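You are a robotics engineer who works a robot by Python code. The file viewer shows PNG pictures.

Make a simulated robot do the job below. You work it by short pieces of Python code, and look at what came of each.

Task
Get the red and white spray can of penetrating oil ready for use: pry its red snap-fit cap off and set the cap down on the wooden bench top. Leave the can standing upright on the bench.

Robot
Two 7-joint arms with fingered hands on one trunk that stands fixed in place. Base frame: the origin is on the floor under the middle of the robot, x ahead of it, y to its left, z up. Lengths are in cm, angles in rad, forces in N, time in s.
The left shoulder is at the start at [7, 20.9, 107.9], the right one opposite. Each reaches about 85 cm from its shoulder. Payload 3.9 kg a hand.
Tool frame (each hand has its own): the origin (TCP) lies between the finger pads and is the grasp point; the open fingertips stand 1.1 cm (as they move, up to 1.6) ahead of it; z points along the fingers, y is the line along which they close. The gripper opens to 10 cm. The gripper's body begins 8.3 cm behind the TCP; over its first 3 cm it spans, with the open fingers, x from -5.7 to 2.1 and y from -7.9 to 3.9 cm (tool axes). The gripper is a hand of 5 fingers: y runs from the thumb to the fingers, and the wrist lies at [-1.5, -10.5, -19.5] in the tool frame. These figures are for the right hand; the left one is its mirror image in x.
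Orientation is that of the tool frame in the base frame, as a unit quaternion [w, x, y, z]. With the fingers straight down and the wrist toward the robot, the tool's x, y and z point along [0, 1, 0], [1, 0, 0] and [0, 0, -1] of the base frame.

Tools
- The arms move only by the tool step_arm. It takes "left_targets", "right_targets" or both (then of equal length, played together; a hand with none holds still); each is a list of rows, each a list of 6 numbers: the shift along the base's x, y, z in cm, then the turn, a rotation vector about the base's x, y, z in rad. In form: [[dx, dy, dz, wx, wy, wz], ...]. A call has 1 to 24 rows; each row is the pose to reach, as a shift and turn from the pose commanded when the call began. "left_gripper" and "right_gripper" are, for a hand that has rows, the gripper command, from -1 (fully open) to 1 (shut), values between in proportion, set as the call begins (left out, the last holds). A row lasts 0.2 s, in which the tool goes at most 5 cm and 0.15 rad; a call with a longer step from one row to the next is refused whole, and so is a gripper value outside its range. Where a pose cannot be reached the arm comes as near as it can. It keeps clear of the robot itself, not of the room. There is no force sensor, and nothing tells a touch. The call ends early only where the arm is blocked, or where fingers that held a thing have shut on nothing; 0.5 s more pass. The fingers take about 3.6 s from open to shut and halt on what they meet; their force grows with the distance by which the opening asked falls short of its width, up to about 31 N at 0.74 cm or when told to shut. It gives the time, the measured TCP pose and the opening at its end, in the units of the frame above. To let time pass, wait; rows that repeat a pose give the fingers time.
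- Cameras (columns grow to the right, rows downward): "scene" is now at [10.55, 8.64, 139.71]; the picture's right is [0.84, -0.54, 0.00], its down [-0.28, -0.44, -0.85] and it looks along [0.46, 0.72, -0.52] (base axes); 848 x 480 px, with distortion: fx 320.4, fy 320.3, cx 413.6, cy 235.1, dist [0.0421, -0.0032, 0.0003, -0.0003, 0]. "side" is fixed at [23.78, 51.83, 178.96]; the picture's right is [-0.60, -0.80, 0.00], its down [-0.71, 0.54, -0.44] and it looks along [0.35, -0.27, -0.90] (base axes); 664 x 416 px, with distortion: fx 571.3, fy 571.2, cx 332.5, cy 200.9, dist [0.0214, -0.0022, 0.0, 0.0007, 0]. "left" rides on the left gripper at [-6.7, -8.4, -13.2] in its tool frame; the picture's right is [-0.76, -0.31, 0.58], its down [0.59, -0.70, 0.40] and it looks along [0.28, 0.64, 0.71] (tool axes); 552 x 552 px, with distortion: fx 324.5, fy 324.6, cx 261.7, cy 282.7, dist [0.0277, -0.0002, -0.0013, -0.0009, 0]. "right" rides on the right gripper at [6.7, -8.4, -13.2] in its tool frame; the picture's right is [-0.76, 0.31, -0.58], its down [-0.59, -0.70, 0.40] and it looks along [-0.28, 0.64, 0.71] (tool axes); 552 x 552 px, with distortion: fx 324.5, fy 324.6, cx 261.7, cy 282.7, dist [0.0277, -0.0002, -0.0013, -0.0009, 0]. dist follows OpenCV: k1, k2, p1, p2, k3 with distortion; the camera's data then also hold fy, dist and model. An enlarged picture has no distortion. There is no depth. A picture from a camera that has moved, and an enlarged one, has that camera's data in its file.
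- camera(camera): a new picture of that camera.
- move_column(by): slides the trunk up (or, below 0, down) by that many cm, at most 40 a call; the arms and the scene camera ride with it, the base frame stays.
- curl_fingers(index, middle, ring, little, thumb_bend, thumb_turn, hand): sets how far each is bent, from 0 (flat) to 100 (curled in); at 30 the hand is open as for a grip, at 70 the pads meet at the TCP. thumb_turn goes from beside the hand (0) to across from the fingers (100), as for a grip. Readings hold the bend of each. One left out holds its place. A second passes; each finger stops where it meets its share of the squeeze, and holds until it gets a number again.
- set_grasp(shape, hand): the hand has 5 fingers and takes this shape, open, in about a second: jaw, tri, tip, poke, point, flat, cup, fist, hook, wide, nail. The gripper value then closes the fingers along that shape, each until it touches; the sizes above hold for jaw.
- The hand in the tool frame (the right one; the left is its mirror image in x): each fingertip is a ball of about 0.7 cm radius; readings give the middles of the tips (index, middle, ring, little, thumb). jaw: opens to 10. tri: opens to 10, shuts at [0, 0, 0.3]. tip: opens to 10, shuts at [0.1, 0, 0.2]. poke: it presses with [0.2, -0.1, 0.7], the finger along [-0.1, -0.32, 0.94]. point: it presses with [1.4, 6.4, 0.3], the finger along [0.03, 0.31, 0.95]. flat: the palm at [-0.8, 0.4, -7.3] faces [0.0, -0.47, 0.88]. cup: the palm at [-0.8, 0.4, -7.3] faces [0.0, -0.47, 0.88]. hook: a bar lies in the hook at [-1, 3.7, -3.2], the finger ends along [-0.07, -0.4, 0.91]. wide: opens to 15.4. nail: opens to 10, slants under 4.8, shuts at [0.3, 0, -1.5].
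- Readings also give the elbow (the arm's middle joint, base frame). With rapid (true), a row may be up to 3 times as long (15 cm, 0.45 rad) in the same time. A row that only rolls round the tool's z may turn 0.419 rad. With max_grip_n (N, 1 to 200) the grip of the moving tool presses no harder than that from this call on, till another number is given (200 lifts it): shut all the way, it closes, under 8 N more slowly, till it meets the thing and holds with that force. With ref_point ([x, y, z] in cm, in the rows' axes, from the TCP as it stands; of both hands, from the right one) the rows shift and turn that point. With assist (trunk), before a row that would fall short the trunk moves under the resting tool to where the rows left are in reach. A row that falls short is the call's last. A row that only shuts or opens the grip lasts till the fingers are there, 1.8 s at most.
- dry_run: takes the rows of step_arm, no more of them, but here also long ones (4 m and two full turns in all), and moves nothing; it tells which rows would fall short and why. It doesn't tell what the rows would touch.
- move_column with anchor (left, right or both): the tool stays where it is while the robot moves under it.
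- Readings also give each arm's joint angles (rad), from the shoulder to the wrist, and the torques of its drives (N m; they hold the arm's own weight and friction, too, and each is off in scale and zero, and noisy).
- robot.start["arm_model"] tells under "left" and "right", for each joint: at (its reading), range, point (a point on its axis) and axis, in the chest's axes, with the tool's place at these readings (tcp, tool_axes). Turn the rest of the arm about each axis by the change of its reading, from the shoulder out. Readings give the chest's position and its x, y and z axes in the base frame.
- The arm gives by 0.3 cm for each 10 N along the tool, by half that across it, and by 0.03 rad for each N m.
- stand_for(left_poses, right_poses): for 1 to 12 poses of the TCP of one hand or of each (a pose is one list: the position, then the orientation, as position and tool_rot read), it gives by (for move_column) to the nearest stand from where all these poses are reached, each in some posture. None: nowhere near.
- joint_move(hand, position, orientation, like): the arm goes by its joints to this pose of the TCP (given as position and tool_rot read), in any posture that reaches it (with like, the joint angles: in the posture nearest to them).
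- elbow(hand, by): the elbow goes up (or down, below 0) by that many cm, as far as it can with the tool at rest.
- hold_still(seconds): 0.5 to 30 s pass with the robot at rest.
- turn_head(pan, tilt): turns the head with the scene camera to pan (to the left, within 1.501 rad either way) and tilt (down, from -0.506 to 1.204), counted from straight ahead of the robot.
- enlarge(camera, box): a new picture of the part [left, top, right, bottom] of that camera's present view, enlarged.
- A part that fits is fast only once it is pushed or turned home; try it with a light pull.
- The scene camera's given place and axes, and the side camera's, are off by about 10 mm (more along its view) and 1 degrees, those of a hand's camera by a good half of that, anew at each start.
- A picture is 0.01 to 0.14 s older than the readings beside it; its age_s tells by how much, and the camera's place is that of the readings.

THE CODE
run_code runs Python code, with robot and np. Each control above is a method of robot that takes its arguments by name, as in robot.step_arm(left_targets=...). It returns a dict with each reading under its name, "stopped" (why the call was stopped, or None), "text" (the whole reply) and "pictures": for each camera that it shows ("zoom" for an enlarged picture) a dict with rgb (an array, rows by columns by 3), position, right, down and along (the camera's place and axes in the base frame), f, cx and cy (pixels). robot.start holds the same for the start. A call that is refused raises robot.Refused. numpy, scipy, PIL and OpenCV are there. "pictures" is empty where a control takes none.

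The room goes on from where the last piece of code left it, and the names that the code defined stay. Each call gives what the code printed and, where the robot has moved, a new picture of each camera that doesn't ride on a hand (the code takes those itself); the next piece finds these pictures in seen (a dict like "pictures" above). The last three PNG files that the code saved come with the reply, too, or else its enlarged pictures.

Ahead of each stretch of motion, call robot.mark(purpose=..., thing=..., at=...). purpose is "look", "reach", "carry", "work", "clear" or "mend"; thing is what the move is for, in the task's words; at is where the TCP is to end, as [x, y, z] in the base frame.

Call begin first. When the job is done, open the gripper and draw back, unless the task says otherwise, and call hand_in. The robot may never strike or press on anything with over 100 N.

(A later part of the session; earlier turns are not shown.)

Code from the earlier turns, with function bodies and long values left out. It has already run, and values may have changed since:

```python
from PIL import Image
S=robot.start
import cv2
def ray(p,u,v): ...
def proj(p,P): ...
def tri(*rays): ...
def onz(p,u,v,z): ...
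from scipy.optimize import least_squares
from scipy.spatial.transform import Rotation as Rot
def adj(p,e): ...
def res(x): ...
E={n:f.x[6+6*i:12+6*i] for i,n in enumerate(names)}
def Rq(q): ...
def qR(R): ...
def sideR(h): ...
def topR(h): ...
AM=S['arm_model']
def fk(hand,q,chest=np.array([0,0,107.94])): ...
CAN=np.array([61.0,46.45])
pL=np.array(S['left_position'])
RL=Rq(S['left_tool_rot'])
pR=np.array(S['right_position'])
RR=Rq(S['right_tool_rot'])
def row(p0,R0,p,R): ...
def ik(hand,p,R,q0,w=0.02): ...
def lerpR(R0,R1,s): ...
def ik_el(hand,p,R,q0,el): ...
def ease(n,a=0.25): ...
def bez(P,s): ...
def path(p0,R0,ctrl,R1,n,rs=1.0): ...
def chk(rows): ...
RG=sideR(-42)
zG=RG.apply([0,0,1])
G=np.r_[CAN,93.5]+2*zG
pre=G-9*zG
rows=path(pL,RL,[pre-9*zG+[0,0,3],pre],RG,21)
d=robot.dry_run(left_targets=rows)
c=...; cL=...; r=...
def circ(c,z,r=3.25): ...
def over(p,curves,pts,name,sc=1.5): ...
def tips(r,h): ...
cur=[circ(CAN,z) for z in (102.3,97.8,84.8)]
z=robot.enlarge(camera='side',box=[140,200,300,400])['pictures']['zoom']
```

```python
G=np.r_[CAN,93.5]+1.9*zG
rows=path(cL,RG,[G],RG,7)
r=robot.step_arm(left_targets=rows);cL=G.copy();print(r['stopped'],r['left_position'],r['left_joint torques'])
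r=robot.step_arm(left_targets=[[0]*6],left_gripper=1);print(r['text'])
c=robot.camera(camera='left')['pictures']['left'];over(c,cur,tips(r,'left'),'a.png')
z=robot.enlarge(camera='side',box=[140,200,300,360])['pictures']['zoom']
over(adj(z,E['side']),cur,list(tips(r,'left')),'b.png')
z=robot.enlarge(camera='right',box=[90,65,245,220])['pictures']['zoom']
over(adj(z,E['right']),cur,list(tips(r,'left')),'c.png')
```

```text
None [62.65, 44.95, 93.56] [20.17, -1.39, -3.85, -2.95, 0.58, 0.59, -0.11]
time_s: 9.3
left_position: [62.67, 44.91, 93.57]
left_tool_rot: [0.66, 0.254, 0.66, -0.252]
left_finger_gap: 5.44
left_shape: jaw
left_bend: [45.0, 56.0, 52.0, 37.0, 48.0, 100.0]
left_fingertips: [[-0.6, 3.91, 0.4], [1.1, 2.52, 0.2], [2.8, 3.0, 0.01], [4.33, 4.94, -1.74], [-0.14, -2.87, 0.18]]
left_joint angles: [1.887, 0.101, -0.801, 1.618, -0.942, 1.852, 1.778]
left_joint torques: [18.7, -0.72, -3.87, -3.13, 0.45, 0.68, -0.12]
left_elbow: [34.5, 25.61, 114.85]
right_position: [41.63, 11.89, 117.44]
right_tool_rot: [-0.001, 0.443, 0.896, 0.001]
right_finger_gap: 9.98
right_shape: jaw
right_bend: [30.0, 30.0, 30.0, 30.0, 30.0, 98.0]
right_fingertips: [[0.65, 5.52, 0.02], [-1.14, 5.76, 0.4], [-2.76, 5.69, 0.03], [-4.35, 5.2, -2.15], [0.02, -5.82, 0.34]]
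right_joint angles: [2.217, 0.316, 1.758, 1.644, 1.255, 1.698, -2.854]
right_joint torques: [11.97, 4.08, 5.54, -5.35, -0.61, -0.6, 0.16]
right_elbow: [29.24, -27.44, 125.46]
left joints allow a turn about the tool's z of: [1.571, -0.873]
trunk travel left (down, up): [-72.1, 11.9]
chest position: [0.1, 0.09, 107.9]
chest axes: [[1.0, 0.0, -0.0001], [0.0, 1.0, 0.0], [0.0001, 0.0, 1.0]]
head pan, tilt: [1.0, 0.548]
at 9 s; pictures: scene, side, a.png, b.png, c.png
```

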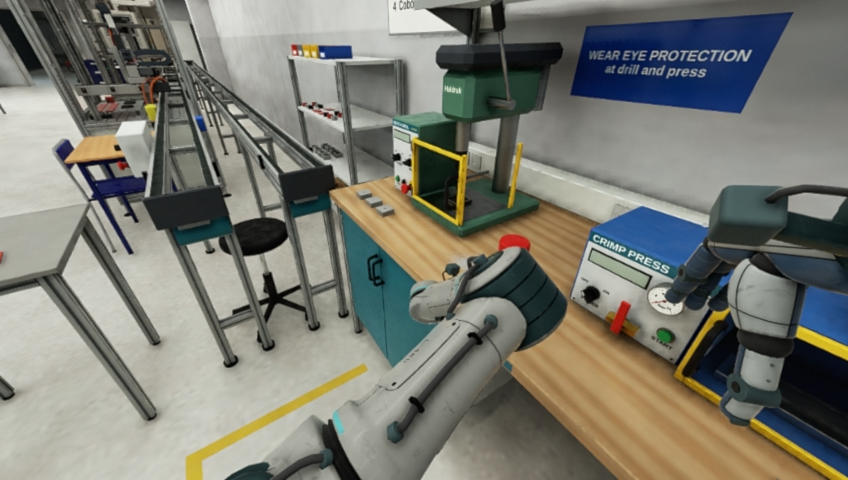

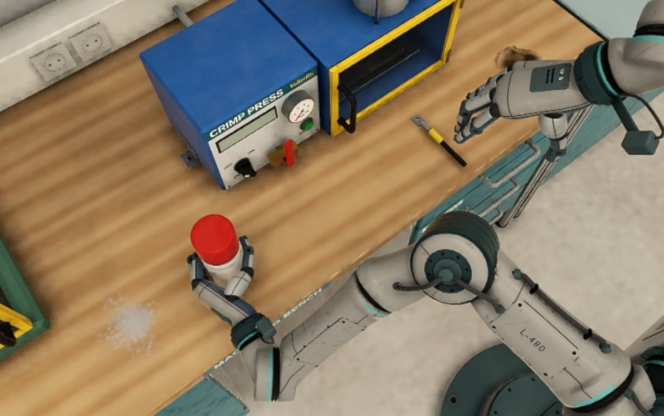

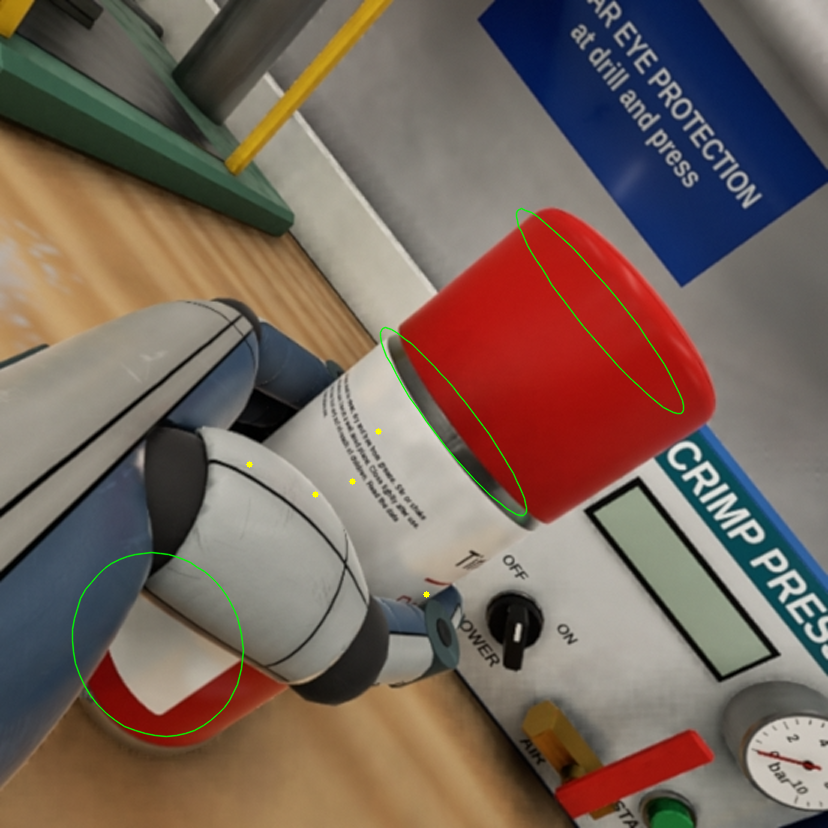

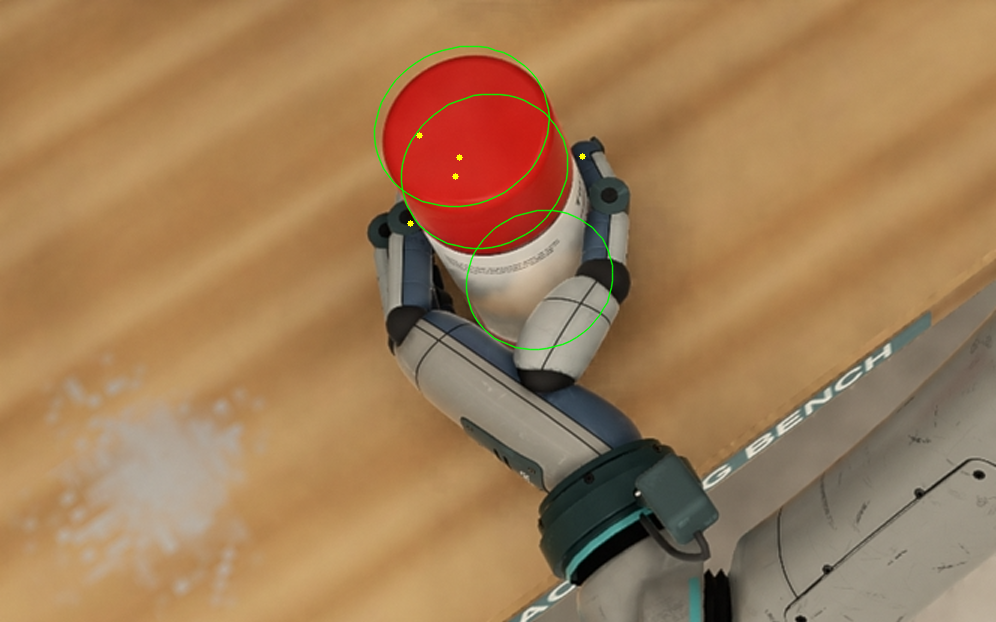

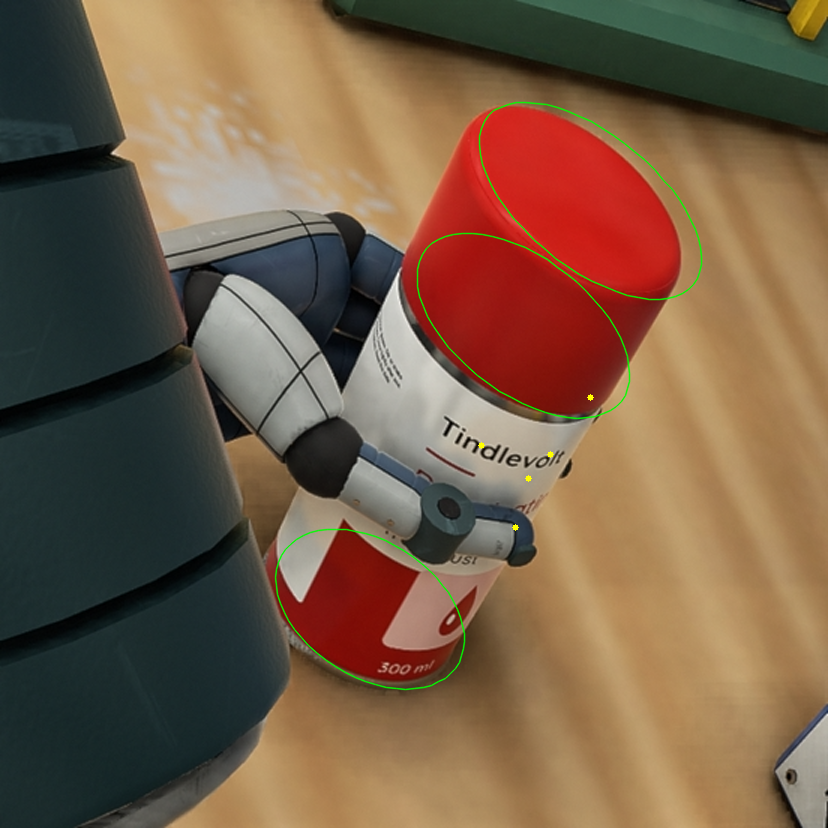

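```python
canT=RG.inv().apply(np.array([60.45,46.5,93.57])-np.array(r['left_position']));print(canT)
def segd(a,b,c,d):
    s=np.linspace(0,1,30)[:,None];A=a+(b-a)*s;B=c+(d-c)*s
    return np.linalg.norm(A[:,None]-B[None],axis=2).min()
for W in ([56,20],[57,21]):
  for h in (-55,-65,-75):
    R=sideR(h);p=np.r_[W,95.0]-R.apply(canT)
    q=np.array(r['left_joint angles'])
    for s in np.linspace(0,1,12)[1:]: q,e=ik('left',cL+(p-cL)*s,lerpR(RG,R,s),q)
    PL=fk('left',q)[2]
    RP=topR(42)
    qr=np.array(r['right_joint angles'])
    qr0,e2=ik('right',np.r_[W,109],RP,qr);qr,e2=ik('right',np.r_[W,101],RP,qr0);PR=fk('right',qr)[2]
    print(W,h,q,PL[3],PL[5],'\n   ',qr0,qr,round(e2,2),segd(PL[3],PL[5],PR[3],PR[5]),segd(PL[3],PL[5],PR[5],np.r_[W,101]), segd(PL[3],PL[5],*[np.r_[W,101]+RP.apply([6.7,-8.4,-13.2])]*2))
    rl=path(cL,RG,[cL+[0,0,5],p+[0,0,2],p],R,14);rr=path(pR,RR,[np.r_[W,114],np.r_[W,109]],RP,14)
    print('   ',robot.dry_run(left_targets=rl,right_targets=rr)['text'].split('\n')[0])
```

```text
[ 0.    -0.304 -2.714]
[56, 20] -55 [ 2.2   -0.401 -0.408  2.162 -0.846  1.953  1.502] [ 30.419  10.698 121.616] [38.006 27.886 93.497] 
    [ 2.163 -0.019  1.371  1.134  1.567  1.217 -3.002] [ 2.055 -0.009  1.313  1.21   1.517  1.097 -2.924] 0.0 15.904814497675124 17.940249484920425 12.548406120849005
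    right hand would fall short: row 8, 9, 10, 11, 12, 13, 14 (row 8: joint 7 at its end (1 is at the shoulder); short by 1.7 cm and 0.017 rad; another posture of the arm reaches the last pose; with assist the robot looks for a place from which the rows are in reach)
[56, 20] -65 [ 2.109 -0.401 -0.536  2.077 -1.094  2.13   1.49 ] [ 31.593  11.009 119.641] [39.648 30.89  93.497] 
    [ 2.163 -0.019  1.371  1.134  1.567  1.217 -3.002] [ 2.055 -0.009  1.313  1.21   1.517  1.097 -2.924] 0.0 15.013668425987762 17.172969365603862 11.558426444425146
    right hand would fall short: row 8, 9, 10, 11, 12, 13, 14 (row 8: joint 7 at its end (1 is at the shoulder); short by 1.7 cm and 0.017 rad; another posture of the arm reaches the last pose; with assist the robot looks for a place from which the rows are in reach)
[56, 20] -75 [ 2.022 -0.38  -0.642  1.968 -1.342  2.318  1.428] [ 32.706  11.835 117.767] [41.788 33.564 93.497] 
    [ 2.163 -0.019  1.371  1.134  1.567  1.217 -3.002] [ 2.055 -0.009  1.313  1.21   1.517  1.097 -2.924] 0.0 14.677084244944902 16.517247726116487 10.554569401170978
    right hand would fall short: row 8, 9, 10, 11, 12, 13, 14 (row 8: joint 7 at its end (1 is at the shoulder); short by 1.7 cm and 0.017 rad; another posture of the arm reaches the last pose; with assist the robot looks for a place from which the rows are in reach)
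[57, 21] -55 [ 2.166 -0.401 -0.453  2.119 -0.846  1.942  1.544] [ 30.872  10.81  120.898] [39.006 28.886 93.497] 
    [ 2.152 -0.058  1.364  1.08   1.568  1.205 -3.002] [ 2.037 -0.063  1.312  1.116  1.537  1.106 -2.972] 0.0 15.550267906839949 18.45338843825858 13.0650987734063
    right hand would fall short: row 7, 8, 9, 10, 11, 12, 13, 14 (row 7: joint 7 at its end (1 is at the shoulder); short by 1.5 cm and 0.017 rad; another posture of the arm reaches the last pose; with assist the robot looks for a place from which the rows are in reach)
[57, 21] -65 [ 2.07  -0.401 -0.583  2.03  -1.084  2.126  1.533] [ 32.038  11.13  118.766] [40.648 31.89  93.497] 
    [ 2.152 -0.058  1.364  1.08   1.568  1.205 -3.002] [ 2.037 -0.063  1.312  1.116  1.537  1.106 -2.972] 0.0 14.792495998342869 17.77718348563352 12.139747466979651
    right hand would fall short: row 7, 8, 9, 10, 11, 12, 13, 14 (row 7: joint 7 at its end (1 is at the shoulder); short by 1.5 cm and 0.017 rad; another posture of the arm reaches the last pose; with assist the robot looks for a place from which the rows are in reach)
[57, 21] -75 [ 2.004 -0.35  -0.662  1.918 -1.341  2.297  1.458] [ 33.122  12.718 117.434] [42.788 34.564 93.497] 
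    [ 2.152 -0.058  1.364  1.08   1.568  1.205 -3.002] [ 2.037 -0.063  1.312  1.116  1.537  1.106 -2.972] 0.0 14.887312634887511 17.105602480175435 11.01843592251258
    right hand would fall short: row 7, 8, 9, 10, 11, 12, 13, 14 (row 7: joint 7 at its end (1 is at the shoulder); short by 1.5 cm and 0.017 rad; another posture of the arm reaches the last pose; with assist the robot looks for a place from which the rows are in reach)
at 9 s; pictures: scene, side
```

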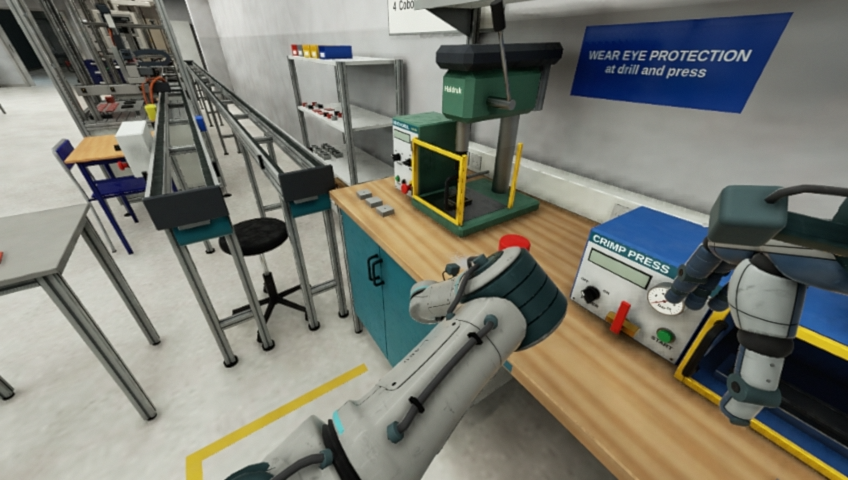

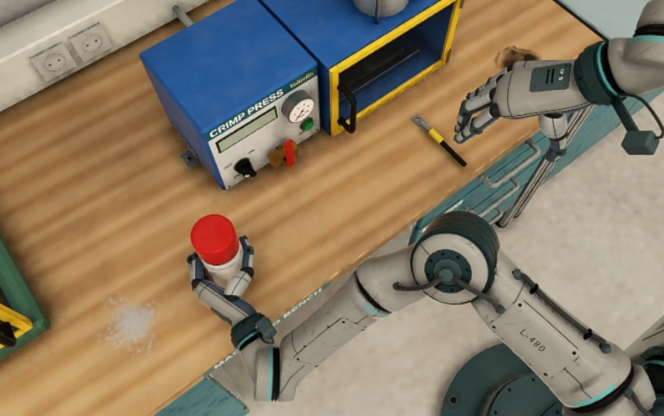

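```python
qn=np.array(r['left_joint angles'])
cands=[]
q=qn.copy()
for ey in np.arange(26,46,2):
    rg=np.array(AM['left']['range']);q0=q.copy()
    def rr_(q):
        t,M,P=fk('left',q);return np.r_[t-cL,30*Rot.from_matrix(M@RG.as_matrix().T).as_rotvec(),0.1*(P[3][1]-ey)]
    q=least_squares(rr_,q0).x;cands.append(q);print(q,fk('left',q)[2][3])
def ev(q,W,h,hr,tilt=0.2):
    R=sideR(h);p=np.r_[W,95.0]-R.apply(canT)
    for s in np.linspace(0,1,10)[1:]: q,e=ik('left',cL+(p-cL)*s,lerpR(RG,R,s),q)
    PL=fk('left',q)[2];RP=topR(hr);qr=np.array(r['right_joint angles'])
    qr0,e2=ik('right',np.r_[W,108],RP,qr)
    RT=RP*Rot.from_rotvec([-tilt,0,0])
    qr,e2=ik('right',np.r_[W,101.5],RT,qr0);PR=fk('right',qr)[2]
    cam=np.r_[W,101.5]+RT.apply([6.7,-8.4,-13.2]);lc=p+R.apply([-6.7,-8.4,-13.2])
    print(W,h,hr,q,PL[3],'q7',qr0[6].round(2),qr[6].round(2),'wr',PR[5],'gaps',np.array([segd(PL[3],PL[5],PR[3],PR[5]),segd(PL[3],PL[5],cam,cam),np.linalg.norm(cam-lc)]))
for q in (qn,cands[4],cands[6]):
    for h,hr in((-42,25),(-55,25)):
        ev(q,[57,20],h,hr)
```

```text
[ 1.878  0.104 -0.806  1.612 -0.944  1.859  1.783] [ 34.722  26.    114.583]
[ 1.953  0.181 -0.728  1.612 -1.019  1.81   1.721] [ 33.795  28.    116.317]
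[ 2.019  0.259 -0.659  1.612 -1.083  1.753  1.67 ] [ 32.7    30.    117.694]
[ 2.079  0.338 -0.596  1.612 -1.14   1.69   1.626] [ 31.456  32.    118.756]
[ 2.135  0.42  -0.536  1.612 -1.193  1.622  1.588] [ 30.074  34.    119.523]
[ 2.188  0.505 -0.479  1.612 -1.241  1.548  1.554] [ 28.555  36.    120.   ]
[ 2.238  0.594 -0.424  1.612 -1.288  1.467  1.524] [ 26.895  38.    120.177]
[ 2.288  0.688 -0.368  1.612 -1.333  1.379  1.497] [ 25.081  40.    120.027]
[ 2.337  0.791 -0.311  1.612 -1.379  1.282  1.473] [ 23.09   42.    119.499]
[ 2.387  0.906 -0.25   1.612 -1.429  1.171  1.452] [ 20.875  44.    118.497]
[57, 20] -42 25 [ 2.287 -0.401 -0.249  2.195 -0.484  1.729  1.484] [ 29.117  10.287 123.362] q7 -2.83 -2.43 wr [ 44.78   12.653 118.518] gaps [13.393 12.576 11.092]
[57, 20] -55 25 [ 2.189 -0.401 -0.415  2.127 -0.827  1.918  1.53 ] [ 30.562  10.716 121.382] q7 -2.83 -2.43 wr [ 44.78   12.653 118.518] gaps [12.593 11.117 11.338]
[57, 20] -42 25 [ 2.36   0.055 -0.067  2.195 -0.69   1.694  1.092] [ 29.366  22.649 126.258] q7 -2.83 -2.43 wr [ 44.78   12.653 118.518] gaps [16.632 11.309 11.092]
[57, 20] -55 25 [ 2.341  0.097 -0.174  2.127 -1.027  1.696  1.207] [ 29.589  24.184 125.765] q7 -2.83 -2.43 wr [ 44.78   12.653 118.518] gaps [17.857 11.434 11.338]
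[57, 20] -42 25 [ 2.366  0.287  0.016  2.195 -0.768  1.633  0.917] [ 28.486  28.97  125.596] q7 -2.83 -2.43 wr [ 44.78   12.653 118.518] gaps [19.835 12.626 11.092]
[57, 20] -55 25 [ 2.372  0.343 -0.079  2.127 -1.081  1.544  1.084] [ 27.946  30.77  125.324] q7 -2.83 -2.43 wr [ 44.78   12.653 118.518] gaps [21.844 13.774 11.338]
at 9 s; pictures: none, as the robot has not moved
```

```python
W=np.array([57.,20.]);RW=sideR(-60);pW=np.r_[W,95.0]-RW.apply(canT);RP=topR(26)
robot.mark(purpose='carry',thing='spray can of penetrating oil',at=list(map(float,pW)))
r=robot.elbow(hand='left',by=5.5);print(r['text'])
rl=path(cL,RG,[cL+[0,0,5],pW+[0,0,2],pW],RW,16)
aR=np.r_[W,109]+RP.apply([0.5,0,0])
rr=path(pR,RR,[pR+[8,-1,0],aR+[0,0,6],aR],RP,16)
print(chk(rl),chk(rr));print(robot.dry_run(left_targets=rl,right_targets=rr)['text'])
ev(np.array(r['left_joint angles']),W,-60,26)
```

```text
time_s: 10.6
left_position: [62.65, 44.92, 93.56]
left_tool_rot: [0.66, 0.254, 0.66, -0.253]
left_finger_gap: 5.21
left_shape: jaw
left_bend: [43.0, 56.0, 52.0, 35.0, 49.0, 100.0]
left_fingertips: [[-0.62, 4.12, 0.43], [1.1, 2.52, 0.2], [2.72, 3.15, -0.06], [4.25, 4.95, -1.83], [-0.05, -2.98, 0.09]]
left_joint angles: [2.176, 0.469, -0.497, 1.618, -1.218, 1.569, 1.562]
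left_joint torques: [16.56, -3.76, -0.47, -4.14, 0.13, 0.62, -0.06]
left_elbow: [29.2, 35.18, 119.66]
right_position: [41.64, 11.85, 117.45]
right_tool_rot: [-0.001, 0.443, 0.896, 0.0]
right_finger_gap: 9.98
right_shape: jaw
right_bend: [30.0, 30.0, 30.0, 30.0, 30.0, 98.0]
right_fingertips: [[0.65, 5.52, 0.02], [-1.14, 5.76, 0.4], [-2.76, 5.69, 0.03], [-4.35, 5.2, -2.15], [0.02, -5.82, 0.34]]
right_joint angles: [2.217, 0.316, 1.758, 1.642, 1.255, 1.7, -2.854]
right_joint torques: [11.89, 3.25, 5.63, -5.14, -0.58, -0.58, 0.19]
right_elbow: [29.24, -27.44, 125.46]
trunk travel left (down, up): [-72.1, 11.9]
chest position: [0.07, -0.0, 107.83]
chest axes: [[1.0, 0.0, -0.0002], [0.0, 1.0, 0.0002], [0.0002, -0.0002, 1.0]]
head pan, tilt: [1.0, 0.548]
(np.float64(3.4236404367096296), 0.026179938779915056) (np.float64(1.980257412619819), 0.016557006283042634)
every row is in reach
left fingertips at the last pose, as now bent (base frame): [[62.3, 19.4, 95.7], [60.8, 18.7, 94.0], [61.1, 19.2, 92.4], [61.9, 21.8, 90.8], [56.0, 16.0, 95.2]]
right fingertips at the last pose, as now bent (base frame): [[61.4, 23.5, 108.9], [62.3, 22.0, 108.5], [63.1, 20.5, 108.9], [63.4, 19.0, 111.0], [51.5, 18.0, 108.6]]
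[57. 20.] -60 26 [ 2.344  0.195 -0.173  2.087 -1.171  1.648  1.216] [ 29.198  26.946 125.527] q7 -2.84 -2.45 wr [ 44.91   12.441 118.518] gaps [19.912 12.442 11.701]
at 11 s; pictures: scene, side
```

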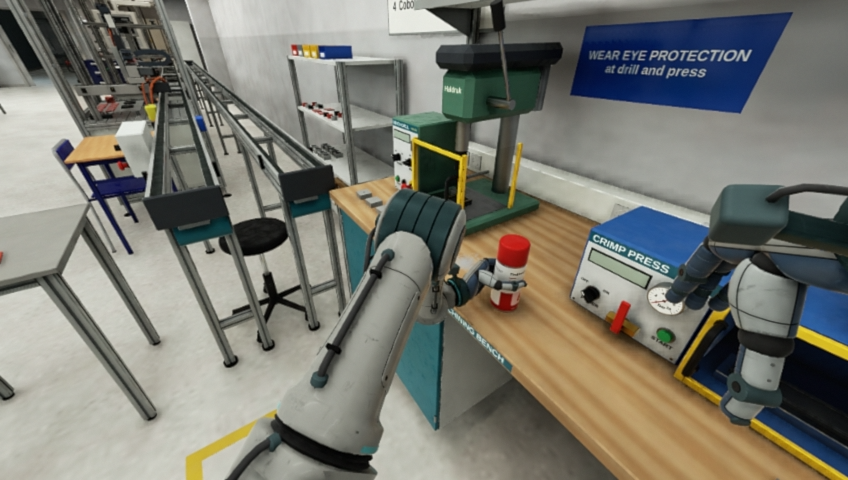

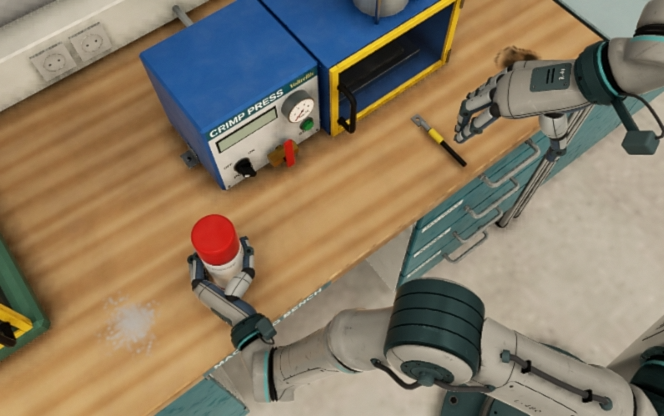

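```python
cbefore=robot.camera(camera='left')['pictures']['left'];rbefore=r
W=np.array([57.5,19.5]);RW=sideR(-67);pW=np.r_[W,95.0]-RW.apply(canT);RP=topR(26)
rl=path(cL,RG,[cL+[0,0,5],pW+[0,0,2],pW],RW,16)
aR=np.r_[W,109]+RP.apply([0.5,0,0])
rr=path(pR,RR,[pR+[10,-2,0],aR+[0,0,6],aR],RP,16)
d=robot.dry_run(left_targets=rl,right_targets=rr);print(d['text'])
if 'every row' in d['text']:
    robot.mark(purpose='carry',thing='spray can of penetrating oil',at=list(map(float,pW)))
    r=robot.step_arm(left_targets=rl,right_targets=rr);print(r['text'])
    cL=pW.copy();cR=aR.copy()
    cur=[circ(W,z+1.45) for z in (102.3,97.8,84.8)]
    c=robot.camera(camera='left')['pictures']['left'];over(c,cur,tips(r,'right'),'a.png')
    c2=robot.camera(camera='right')['pictures']['right'];over(c2,cur,list(tips(r,'right'))+list(tips(r,'left')),'b.png')
```

```text
every row is in reach
left fingertips at the last pose, as now bent (base frame): [[62.7, 18.2, 95.7], [61.2, 17.7, 94.0], [61.5, 18.2, 92.4], [62.6, 20.7, 90.8], [56.1, 15.7, 95.2]]
right fingertips at the last pose, as now bent (base frame): [[61.9, 23.0, 108.9], [62.8, 21.5, 108.5], [63.6, 20.0, 108.9], [63.9, 18.5, 111.0], [52.0, 17.5, 108.6]]
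time_s: 14.2
left_position: [58.84, 17.12, 94.98]
left_tool_rot: [0.588, 0.392, 0.59, -0.391]
left_finger_gap: 5.13
left_shape: jaw
left_bend: [43.0, 56.0, 52.0, 35.0, 51.0, 100.0]
left_fingertips: [[-0.5, 4.14, 0.42], [1.06, 2.52, 0.39], [2.69, 2.98, -0.01], [4.25, 4.95, -1.83], [0.04, -3.06, 0.21]]
left_joint angles: [2.323, 0.197, -0.199, 2.014, -1.321, 1.648, 1.295]
left_joint torques: [20.23, -0.59, 0.86, -3.76, 0.25, 1.03, -0.01]
left_elbow: [29.78, 27.19, 124.99]
right_position: [57.28, 20.1, 108.99]
right_tool_rot: [-0.001, 0.53, 0.848, -0.002]
right_finger_gap: 9.98
right_shape: jaw
right_bend: [30.0, 30.0, 30.0, 30.0, 30.0, 98.0]
right_fingertips: [[0.65, 5.52, 0.02], [-1.14, 5.76, 0.4], [-2.76, 5.69, 0.03], [-4.35, 5.2, -2.15], [0.02, -5.82, 0.34]]
right_joint angles: [2.04, -0.119, 1.557, 0.977, 1.157, 1.506, -2.876]
right_joint torques: [15.71, 5.6, 5.04, -3.76, -0.48, -0.5, 0.17]
right_elbow: [31.97, -14.47, 120.56]
left joints allow a turn about the tool's z of: [2.094, -1.047]
right joints allow a turn about the tool's z of: [0.524, 0.0]
trunk travel left (down, up): [-72.1, 11.9]
chest position: [0.1, 0.04, 107.83]
chest axes: [[1.0, 0.0, -0.0005], [0.0, 1.0, -0.0002], [0.0005, 0.0002, 1.0]]
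head pan, tilt: [1.0, 0.548]
at 14 s; pictures: scene, side, a.png, b.png
```

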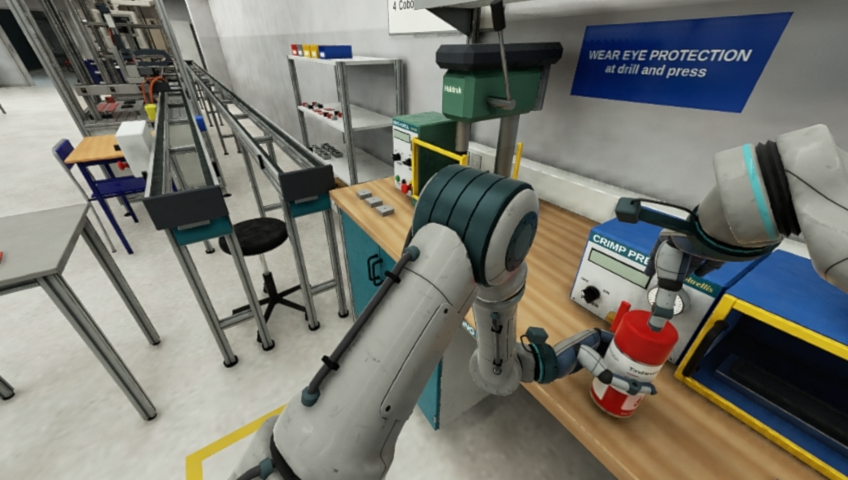

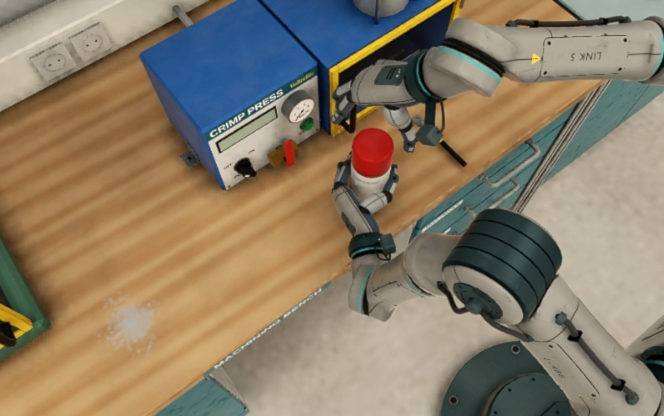

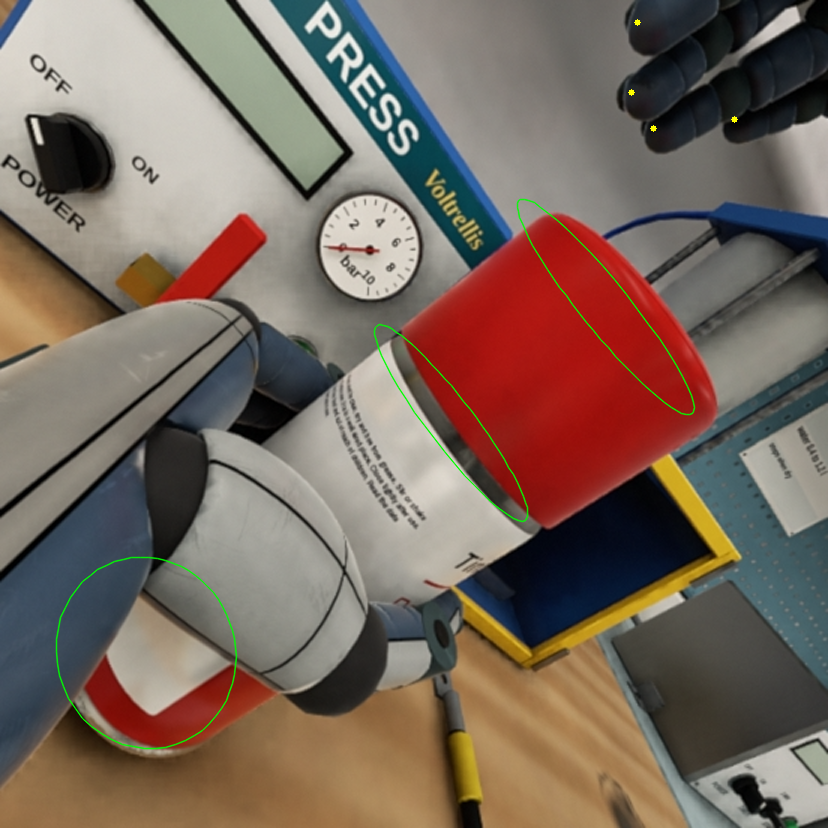

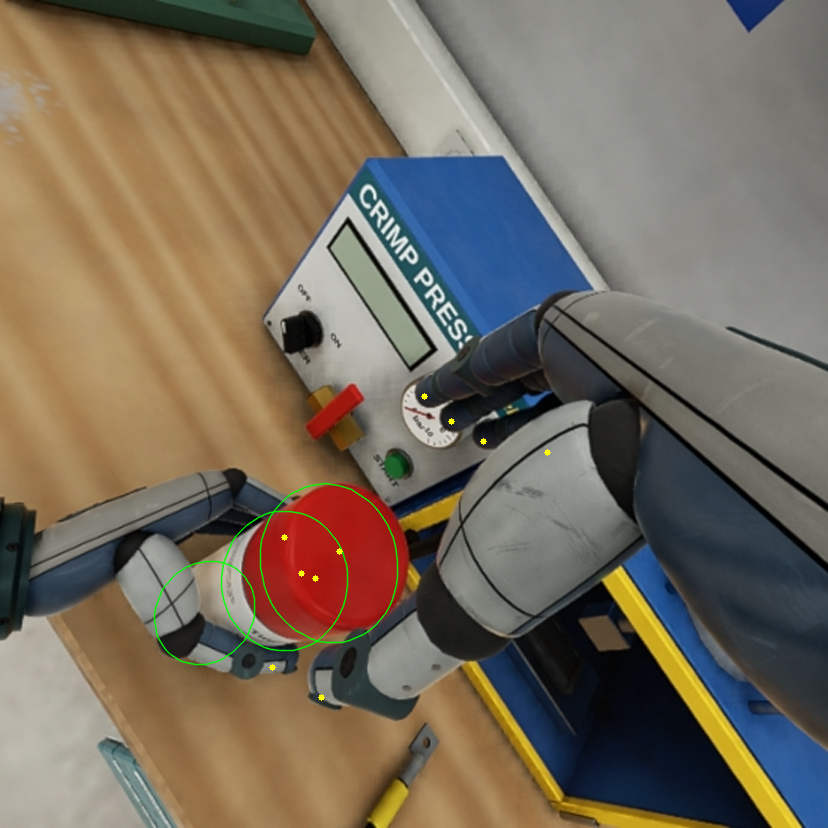

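```python
def views(r,cur,box1=[315,60,445,230],box2=[570,260,720,430],hand='left'):
    T=list(tips(r,'right'))+list(tips(r,'left'))
    a=adj(robot.enlarge(camera='side',box=box1)['pictures']['zoom'],E['side']);over(a,cur,T,'a.png')
    b=adj(robot.enlarge(camera='scene',box=box2)['pictures']['zoom'],E['scene']);over(b,cur,T,'b.png',1.3)
    c=robot.camera(camera=hand)['pictures'][hand];over(c,cur,T,'c.png')
    return a,b,c
V=views(r,cur,hand='right')
```

```text
at 14 s; pictures: a.png, b.png, c.png
```

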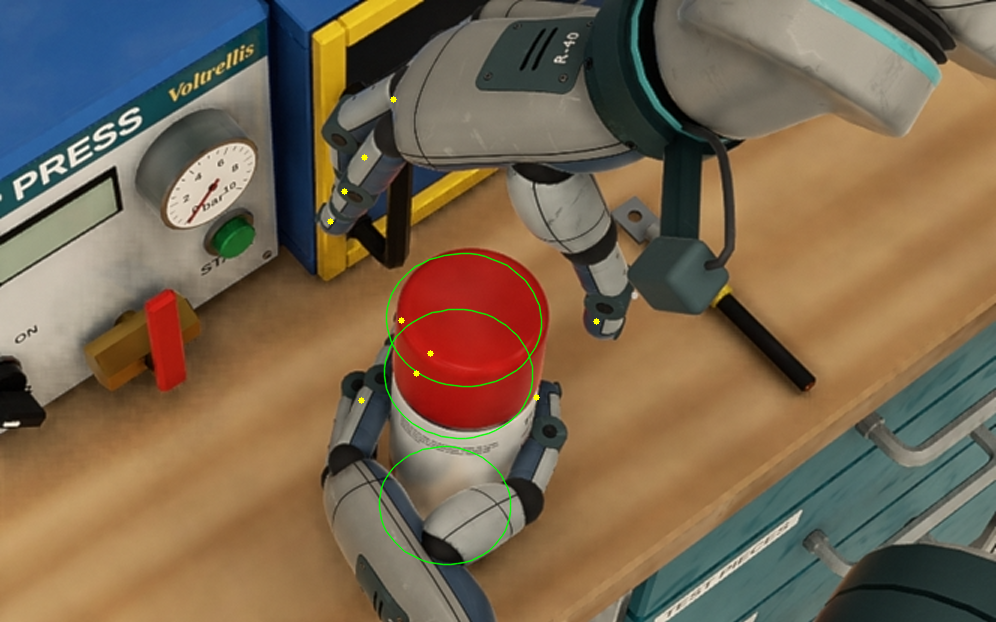

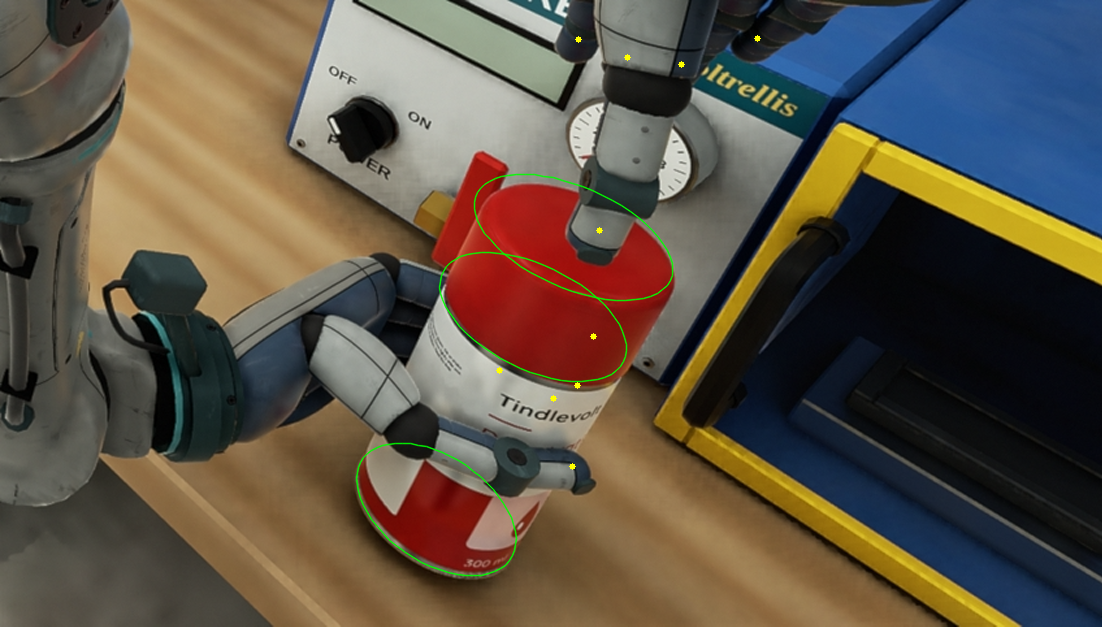

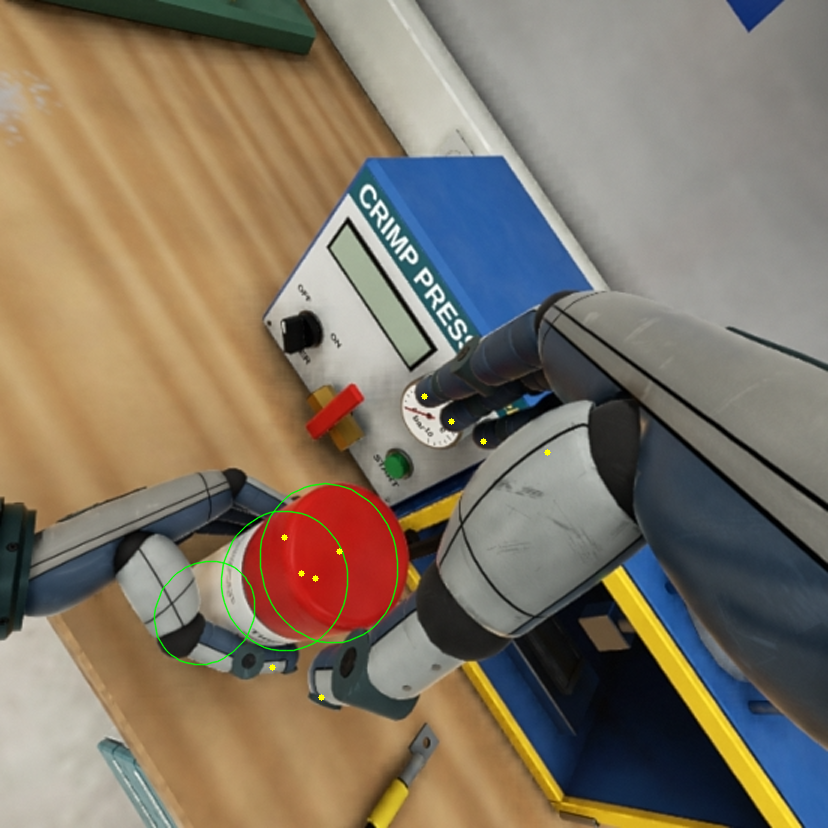

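```python
CAP=np.array([57.5,19.1])
gR=np.r_[CAP,101.1]+RP.apply([0.5,0,0])+[0,-0.05,0]
robot.mark(purpose='reach',thing='red snap-fit cap',at=list(map(float,gR)))
r=robot.step_arm(right_targets=path(cR,RP,[gR],RP,6));cR=gR.copy();print(r['stopped'],r['right_position'])
if r['stopped'] is None:
    r=robot.step_arm(right_targets=[[0]*6],right_gripper=1);print(r['text'])
cur=[circ(CAP,103.85),circ(CAP,99.4),circ(W,86.25)]
V=views(r,cur)
```

```text
None [57.16, 19.46, 100.94]
time_s: 18.6
left_position: [58.85, 17.13, 95.0]
left_tool_rot: [0.589, 0.393, 0.59, -0.388]
left_finger_gap: 5.19
left_shape: jaw
left_bend: [43.0, 56.0, 52.0, 35.0, 51.0, 100.0]
left_fingertips: [[-0.53, 4.06, 0.37], [1.06, 2.52, 0.39], [2.69, 3.05, 0.04], [4.25, 4.95, -1.83], [0.12, -3.04, 0.2]]
left_joint angles: [2.321, 0.199, -0.199, 2.012, -1.321, 1.649, 1.288]
left_joint torques: [19.25, -0.53, 1.14, -3.57, 0.14, 1.06, 0.18]
left_elbow: [29.67, 27.15, 124.89]
right_position: [57.12, 19.45, 100.96]
right_tool_rot: [-0.002, 0.531, 0.848, -0.003]
right_finger_gap: 5.96
right_shape: jaw
right_bend: [45.0, 44.0, 47.0, 49.0, 48.0, 100.0]
right_fingertips: [[0.59, 3.85, 0.38], [-1.18, 3.97, 0.39], [-2.62, 3.53, 0.13], [-4.31, 3.73, -1.31], [0.11, -3.36, 0.25]]
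right_joint angles: [1.929, -0.038, 1.492, 1.175, 1.086, 1.386, -2.7]
right_joint torques: [16.5, 4.44, 5.84, -3.73, -0.79, -0.75, 0.23]
right_elbow: [33.76, -16.91, 117.73]
right joints allow a turn about the tool's z of: [0.698, -0.175]
trunk travel left (down, up): [-72.1, 11.9]
chest position: [0.1, 0.03, 107.83]
chest axes: [[1.0, 0.0, -0.0004], [0.0, 1.0, -0.0001], [0.0004, 0.0001, 1.0]]
head pan, tilt: [1.0, 0.548]
at 19 s; pictures: scene, side, a.png, b.png, c.png
```

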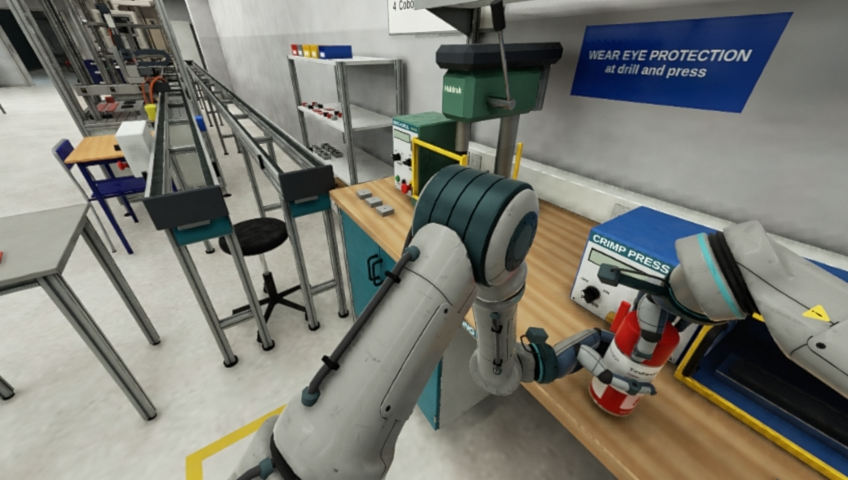

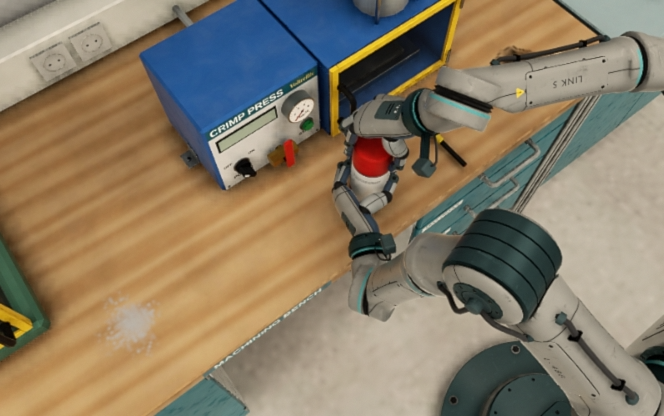

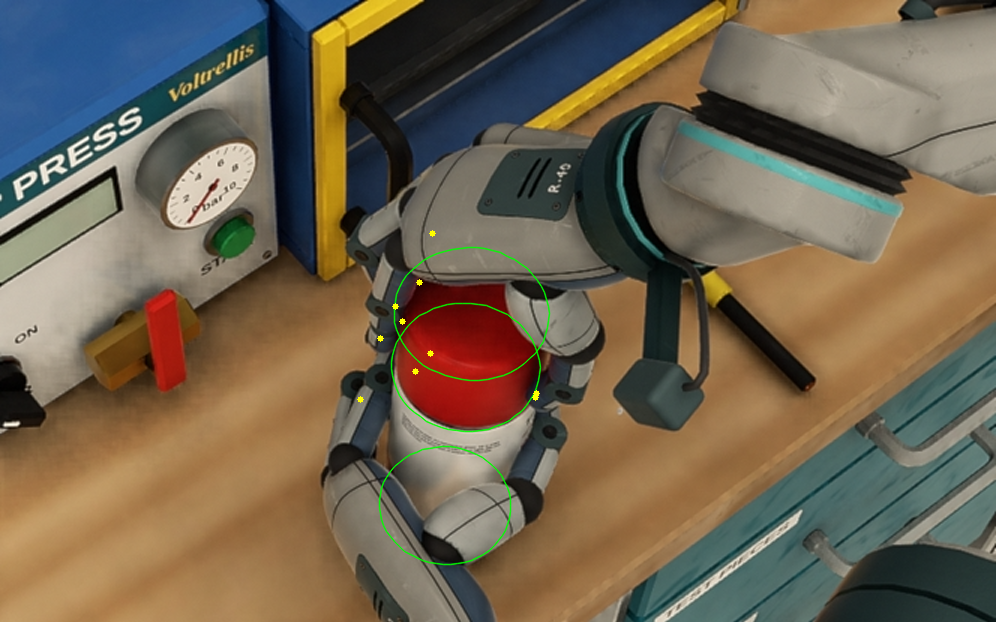

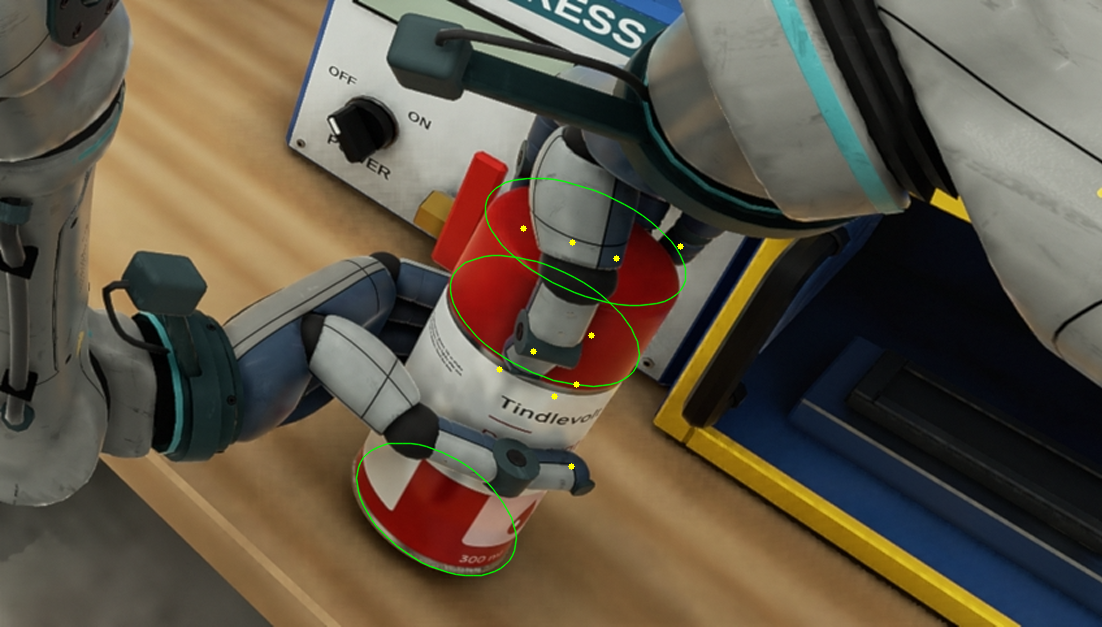

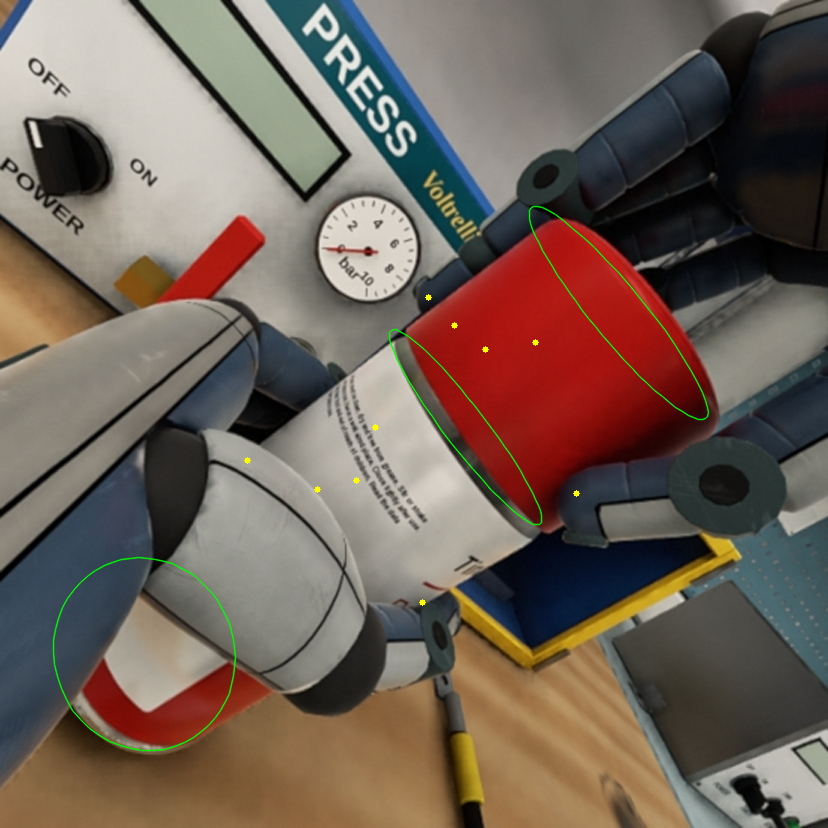

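```python
xP=RP.apply([1,0,0]);yP=RP.apply([0,1,0])
piv=np.r_[CAP,99.4]-3.2*yP
def pry(t,l):
    Q=Rot.from_rotvec(-t*xP);return piv+Q.apply(gR-piv)+[0,0,l],Q*RP
rows=[row(cR,RP,*pry(0.2*s,0.8*s)) for s in ease(9,0.15)]
d=robot.dry_run(right_targets=rows);print(d['text'])
r0=r;cR0=robot.camera(camera='right')['pictures']['right']
if 'every row' in d['text']:
    cR,cRR=pry(0.2,0.8)
    robot.mark(purpose='work',thing='red snap-fit cap',at=list(map(float,cR)))
    r=robot.step_arm(right_targets=rows);print(r['text']);print(cR,qR(cRR))
V=views(r,cur)
```

```text
every row is in reach
right fingertips at the last pose, as now bent (base frame): [[60.1, 21.6, 102.8], [60.9, 20.0, 102.8], [61.2, 18.5, 103.0], [61.8, 17.0, 104.5], [53.9, 18.0, 101.4]]
time_s: 20.8
left_position: [58.83, 17.12, 95.0]
left_tool_rot: [0.589, 0.391, 0.59, -0.39]
left_finger_gap: 5.2
left_shape: jaw
left_bend: [43.0, 56.0, 52.0, 35.0, 51.0, 100.0]
left_fingertips: [[-0.47, 4.15, 0.38], [1.15, 2.43, 0.31], [2.78, 3.08, -0.06], [4.25, 4.95, -1.83], [-0.05, -2.99, 0.16]]
left_joint angles: [2.321, 0.199, -0.199, 2.012, -1.321, 1.648, 1.293]
left_joint torques: [19.77, -0.96, 0.88, -3.78, 0.22, 1.02, -0.01]
left_elbow: [29.71, 26.75, 125.16]
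right_position: [56.84, 19.37, 102.43]
right_tool_rot: [0.051, 0.529, 0.843, 0.082]
right_finger_gap: 5.7
right_shape: jaw
right_bend: [44.0, 44.0, 47.0, 49.0, 50.0, 100.0]
right_fingertips: [[0.59, 3.85, 0.38], [-1.07, 3.98, 0.4], [-2.62, 3.53, 0.13], [-4.27, 3.57, -1.4], [0.02, -3.13, 0.31]]
right_joint angles: [1.929, 0.079, 1.504, 1.422, 0.864, 1.285, -2.443]
right_joint torques: [15.22, 4.2, 6.96, -4.1, -0.74, -0.47, 0.16]
right_elbow: [34.14, -20.1, 117.91]
right joints allow a turn about the tool's z of: [1.047, -0.349]
trunk travel left (down, up): [-72.1, 11.9]
chest position: [0.2, 0.01, 107.91]
chest axes: [[1.0, 0.0, -0.0004], [0.0, 1.0, 0.0], [0.0004, 0.0, 1.0]]
head pan, tilt: [1.0, 0.548]
[ 56.92   19.324 102.498] [np.float64(0.052903650695374185), np.float64(0.5272718751731058), np.float64(0.8438113880317436), np.float64(0.08466353892013387)]
at 21 s; pictures: scene, side, a.png, b.png, c.png
```

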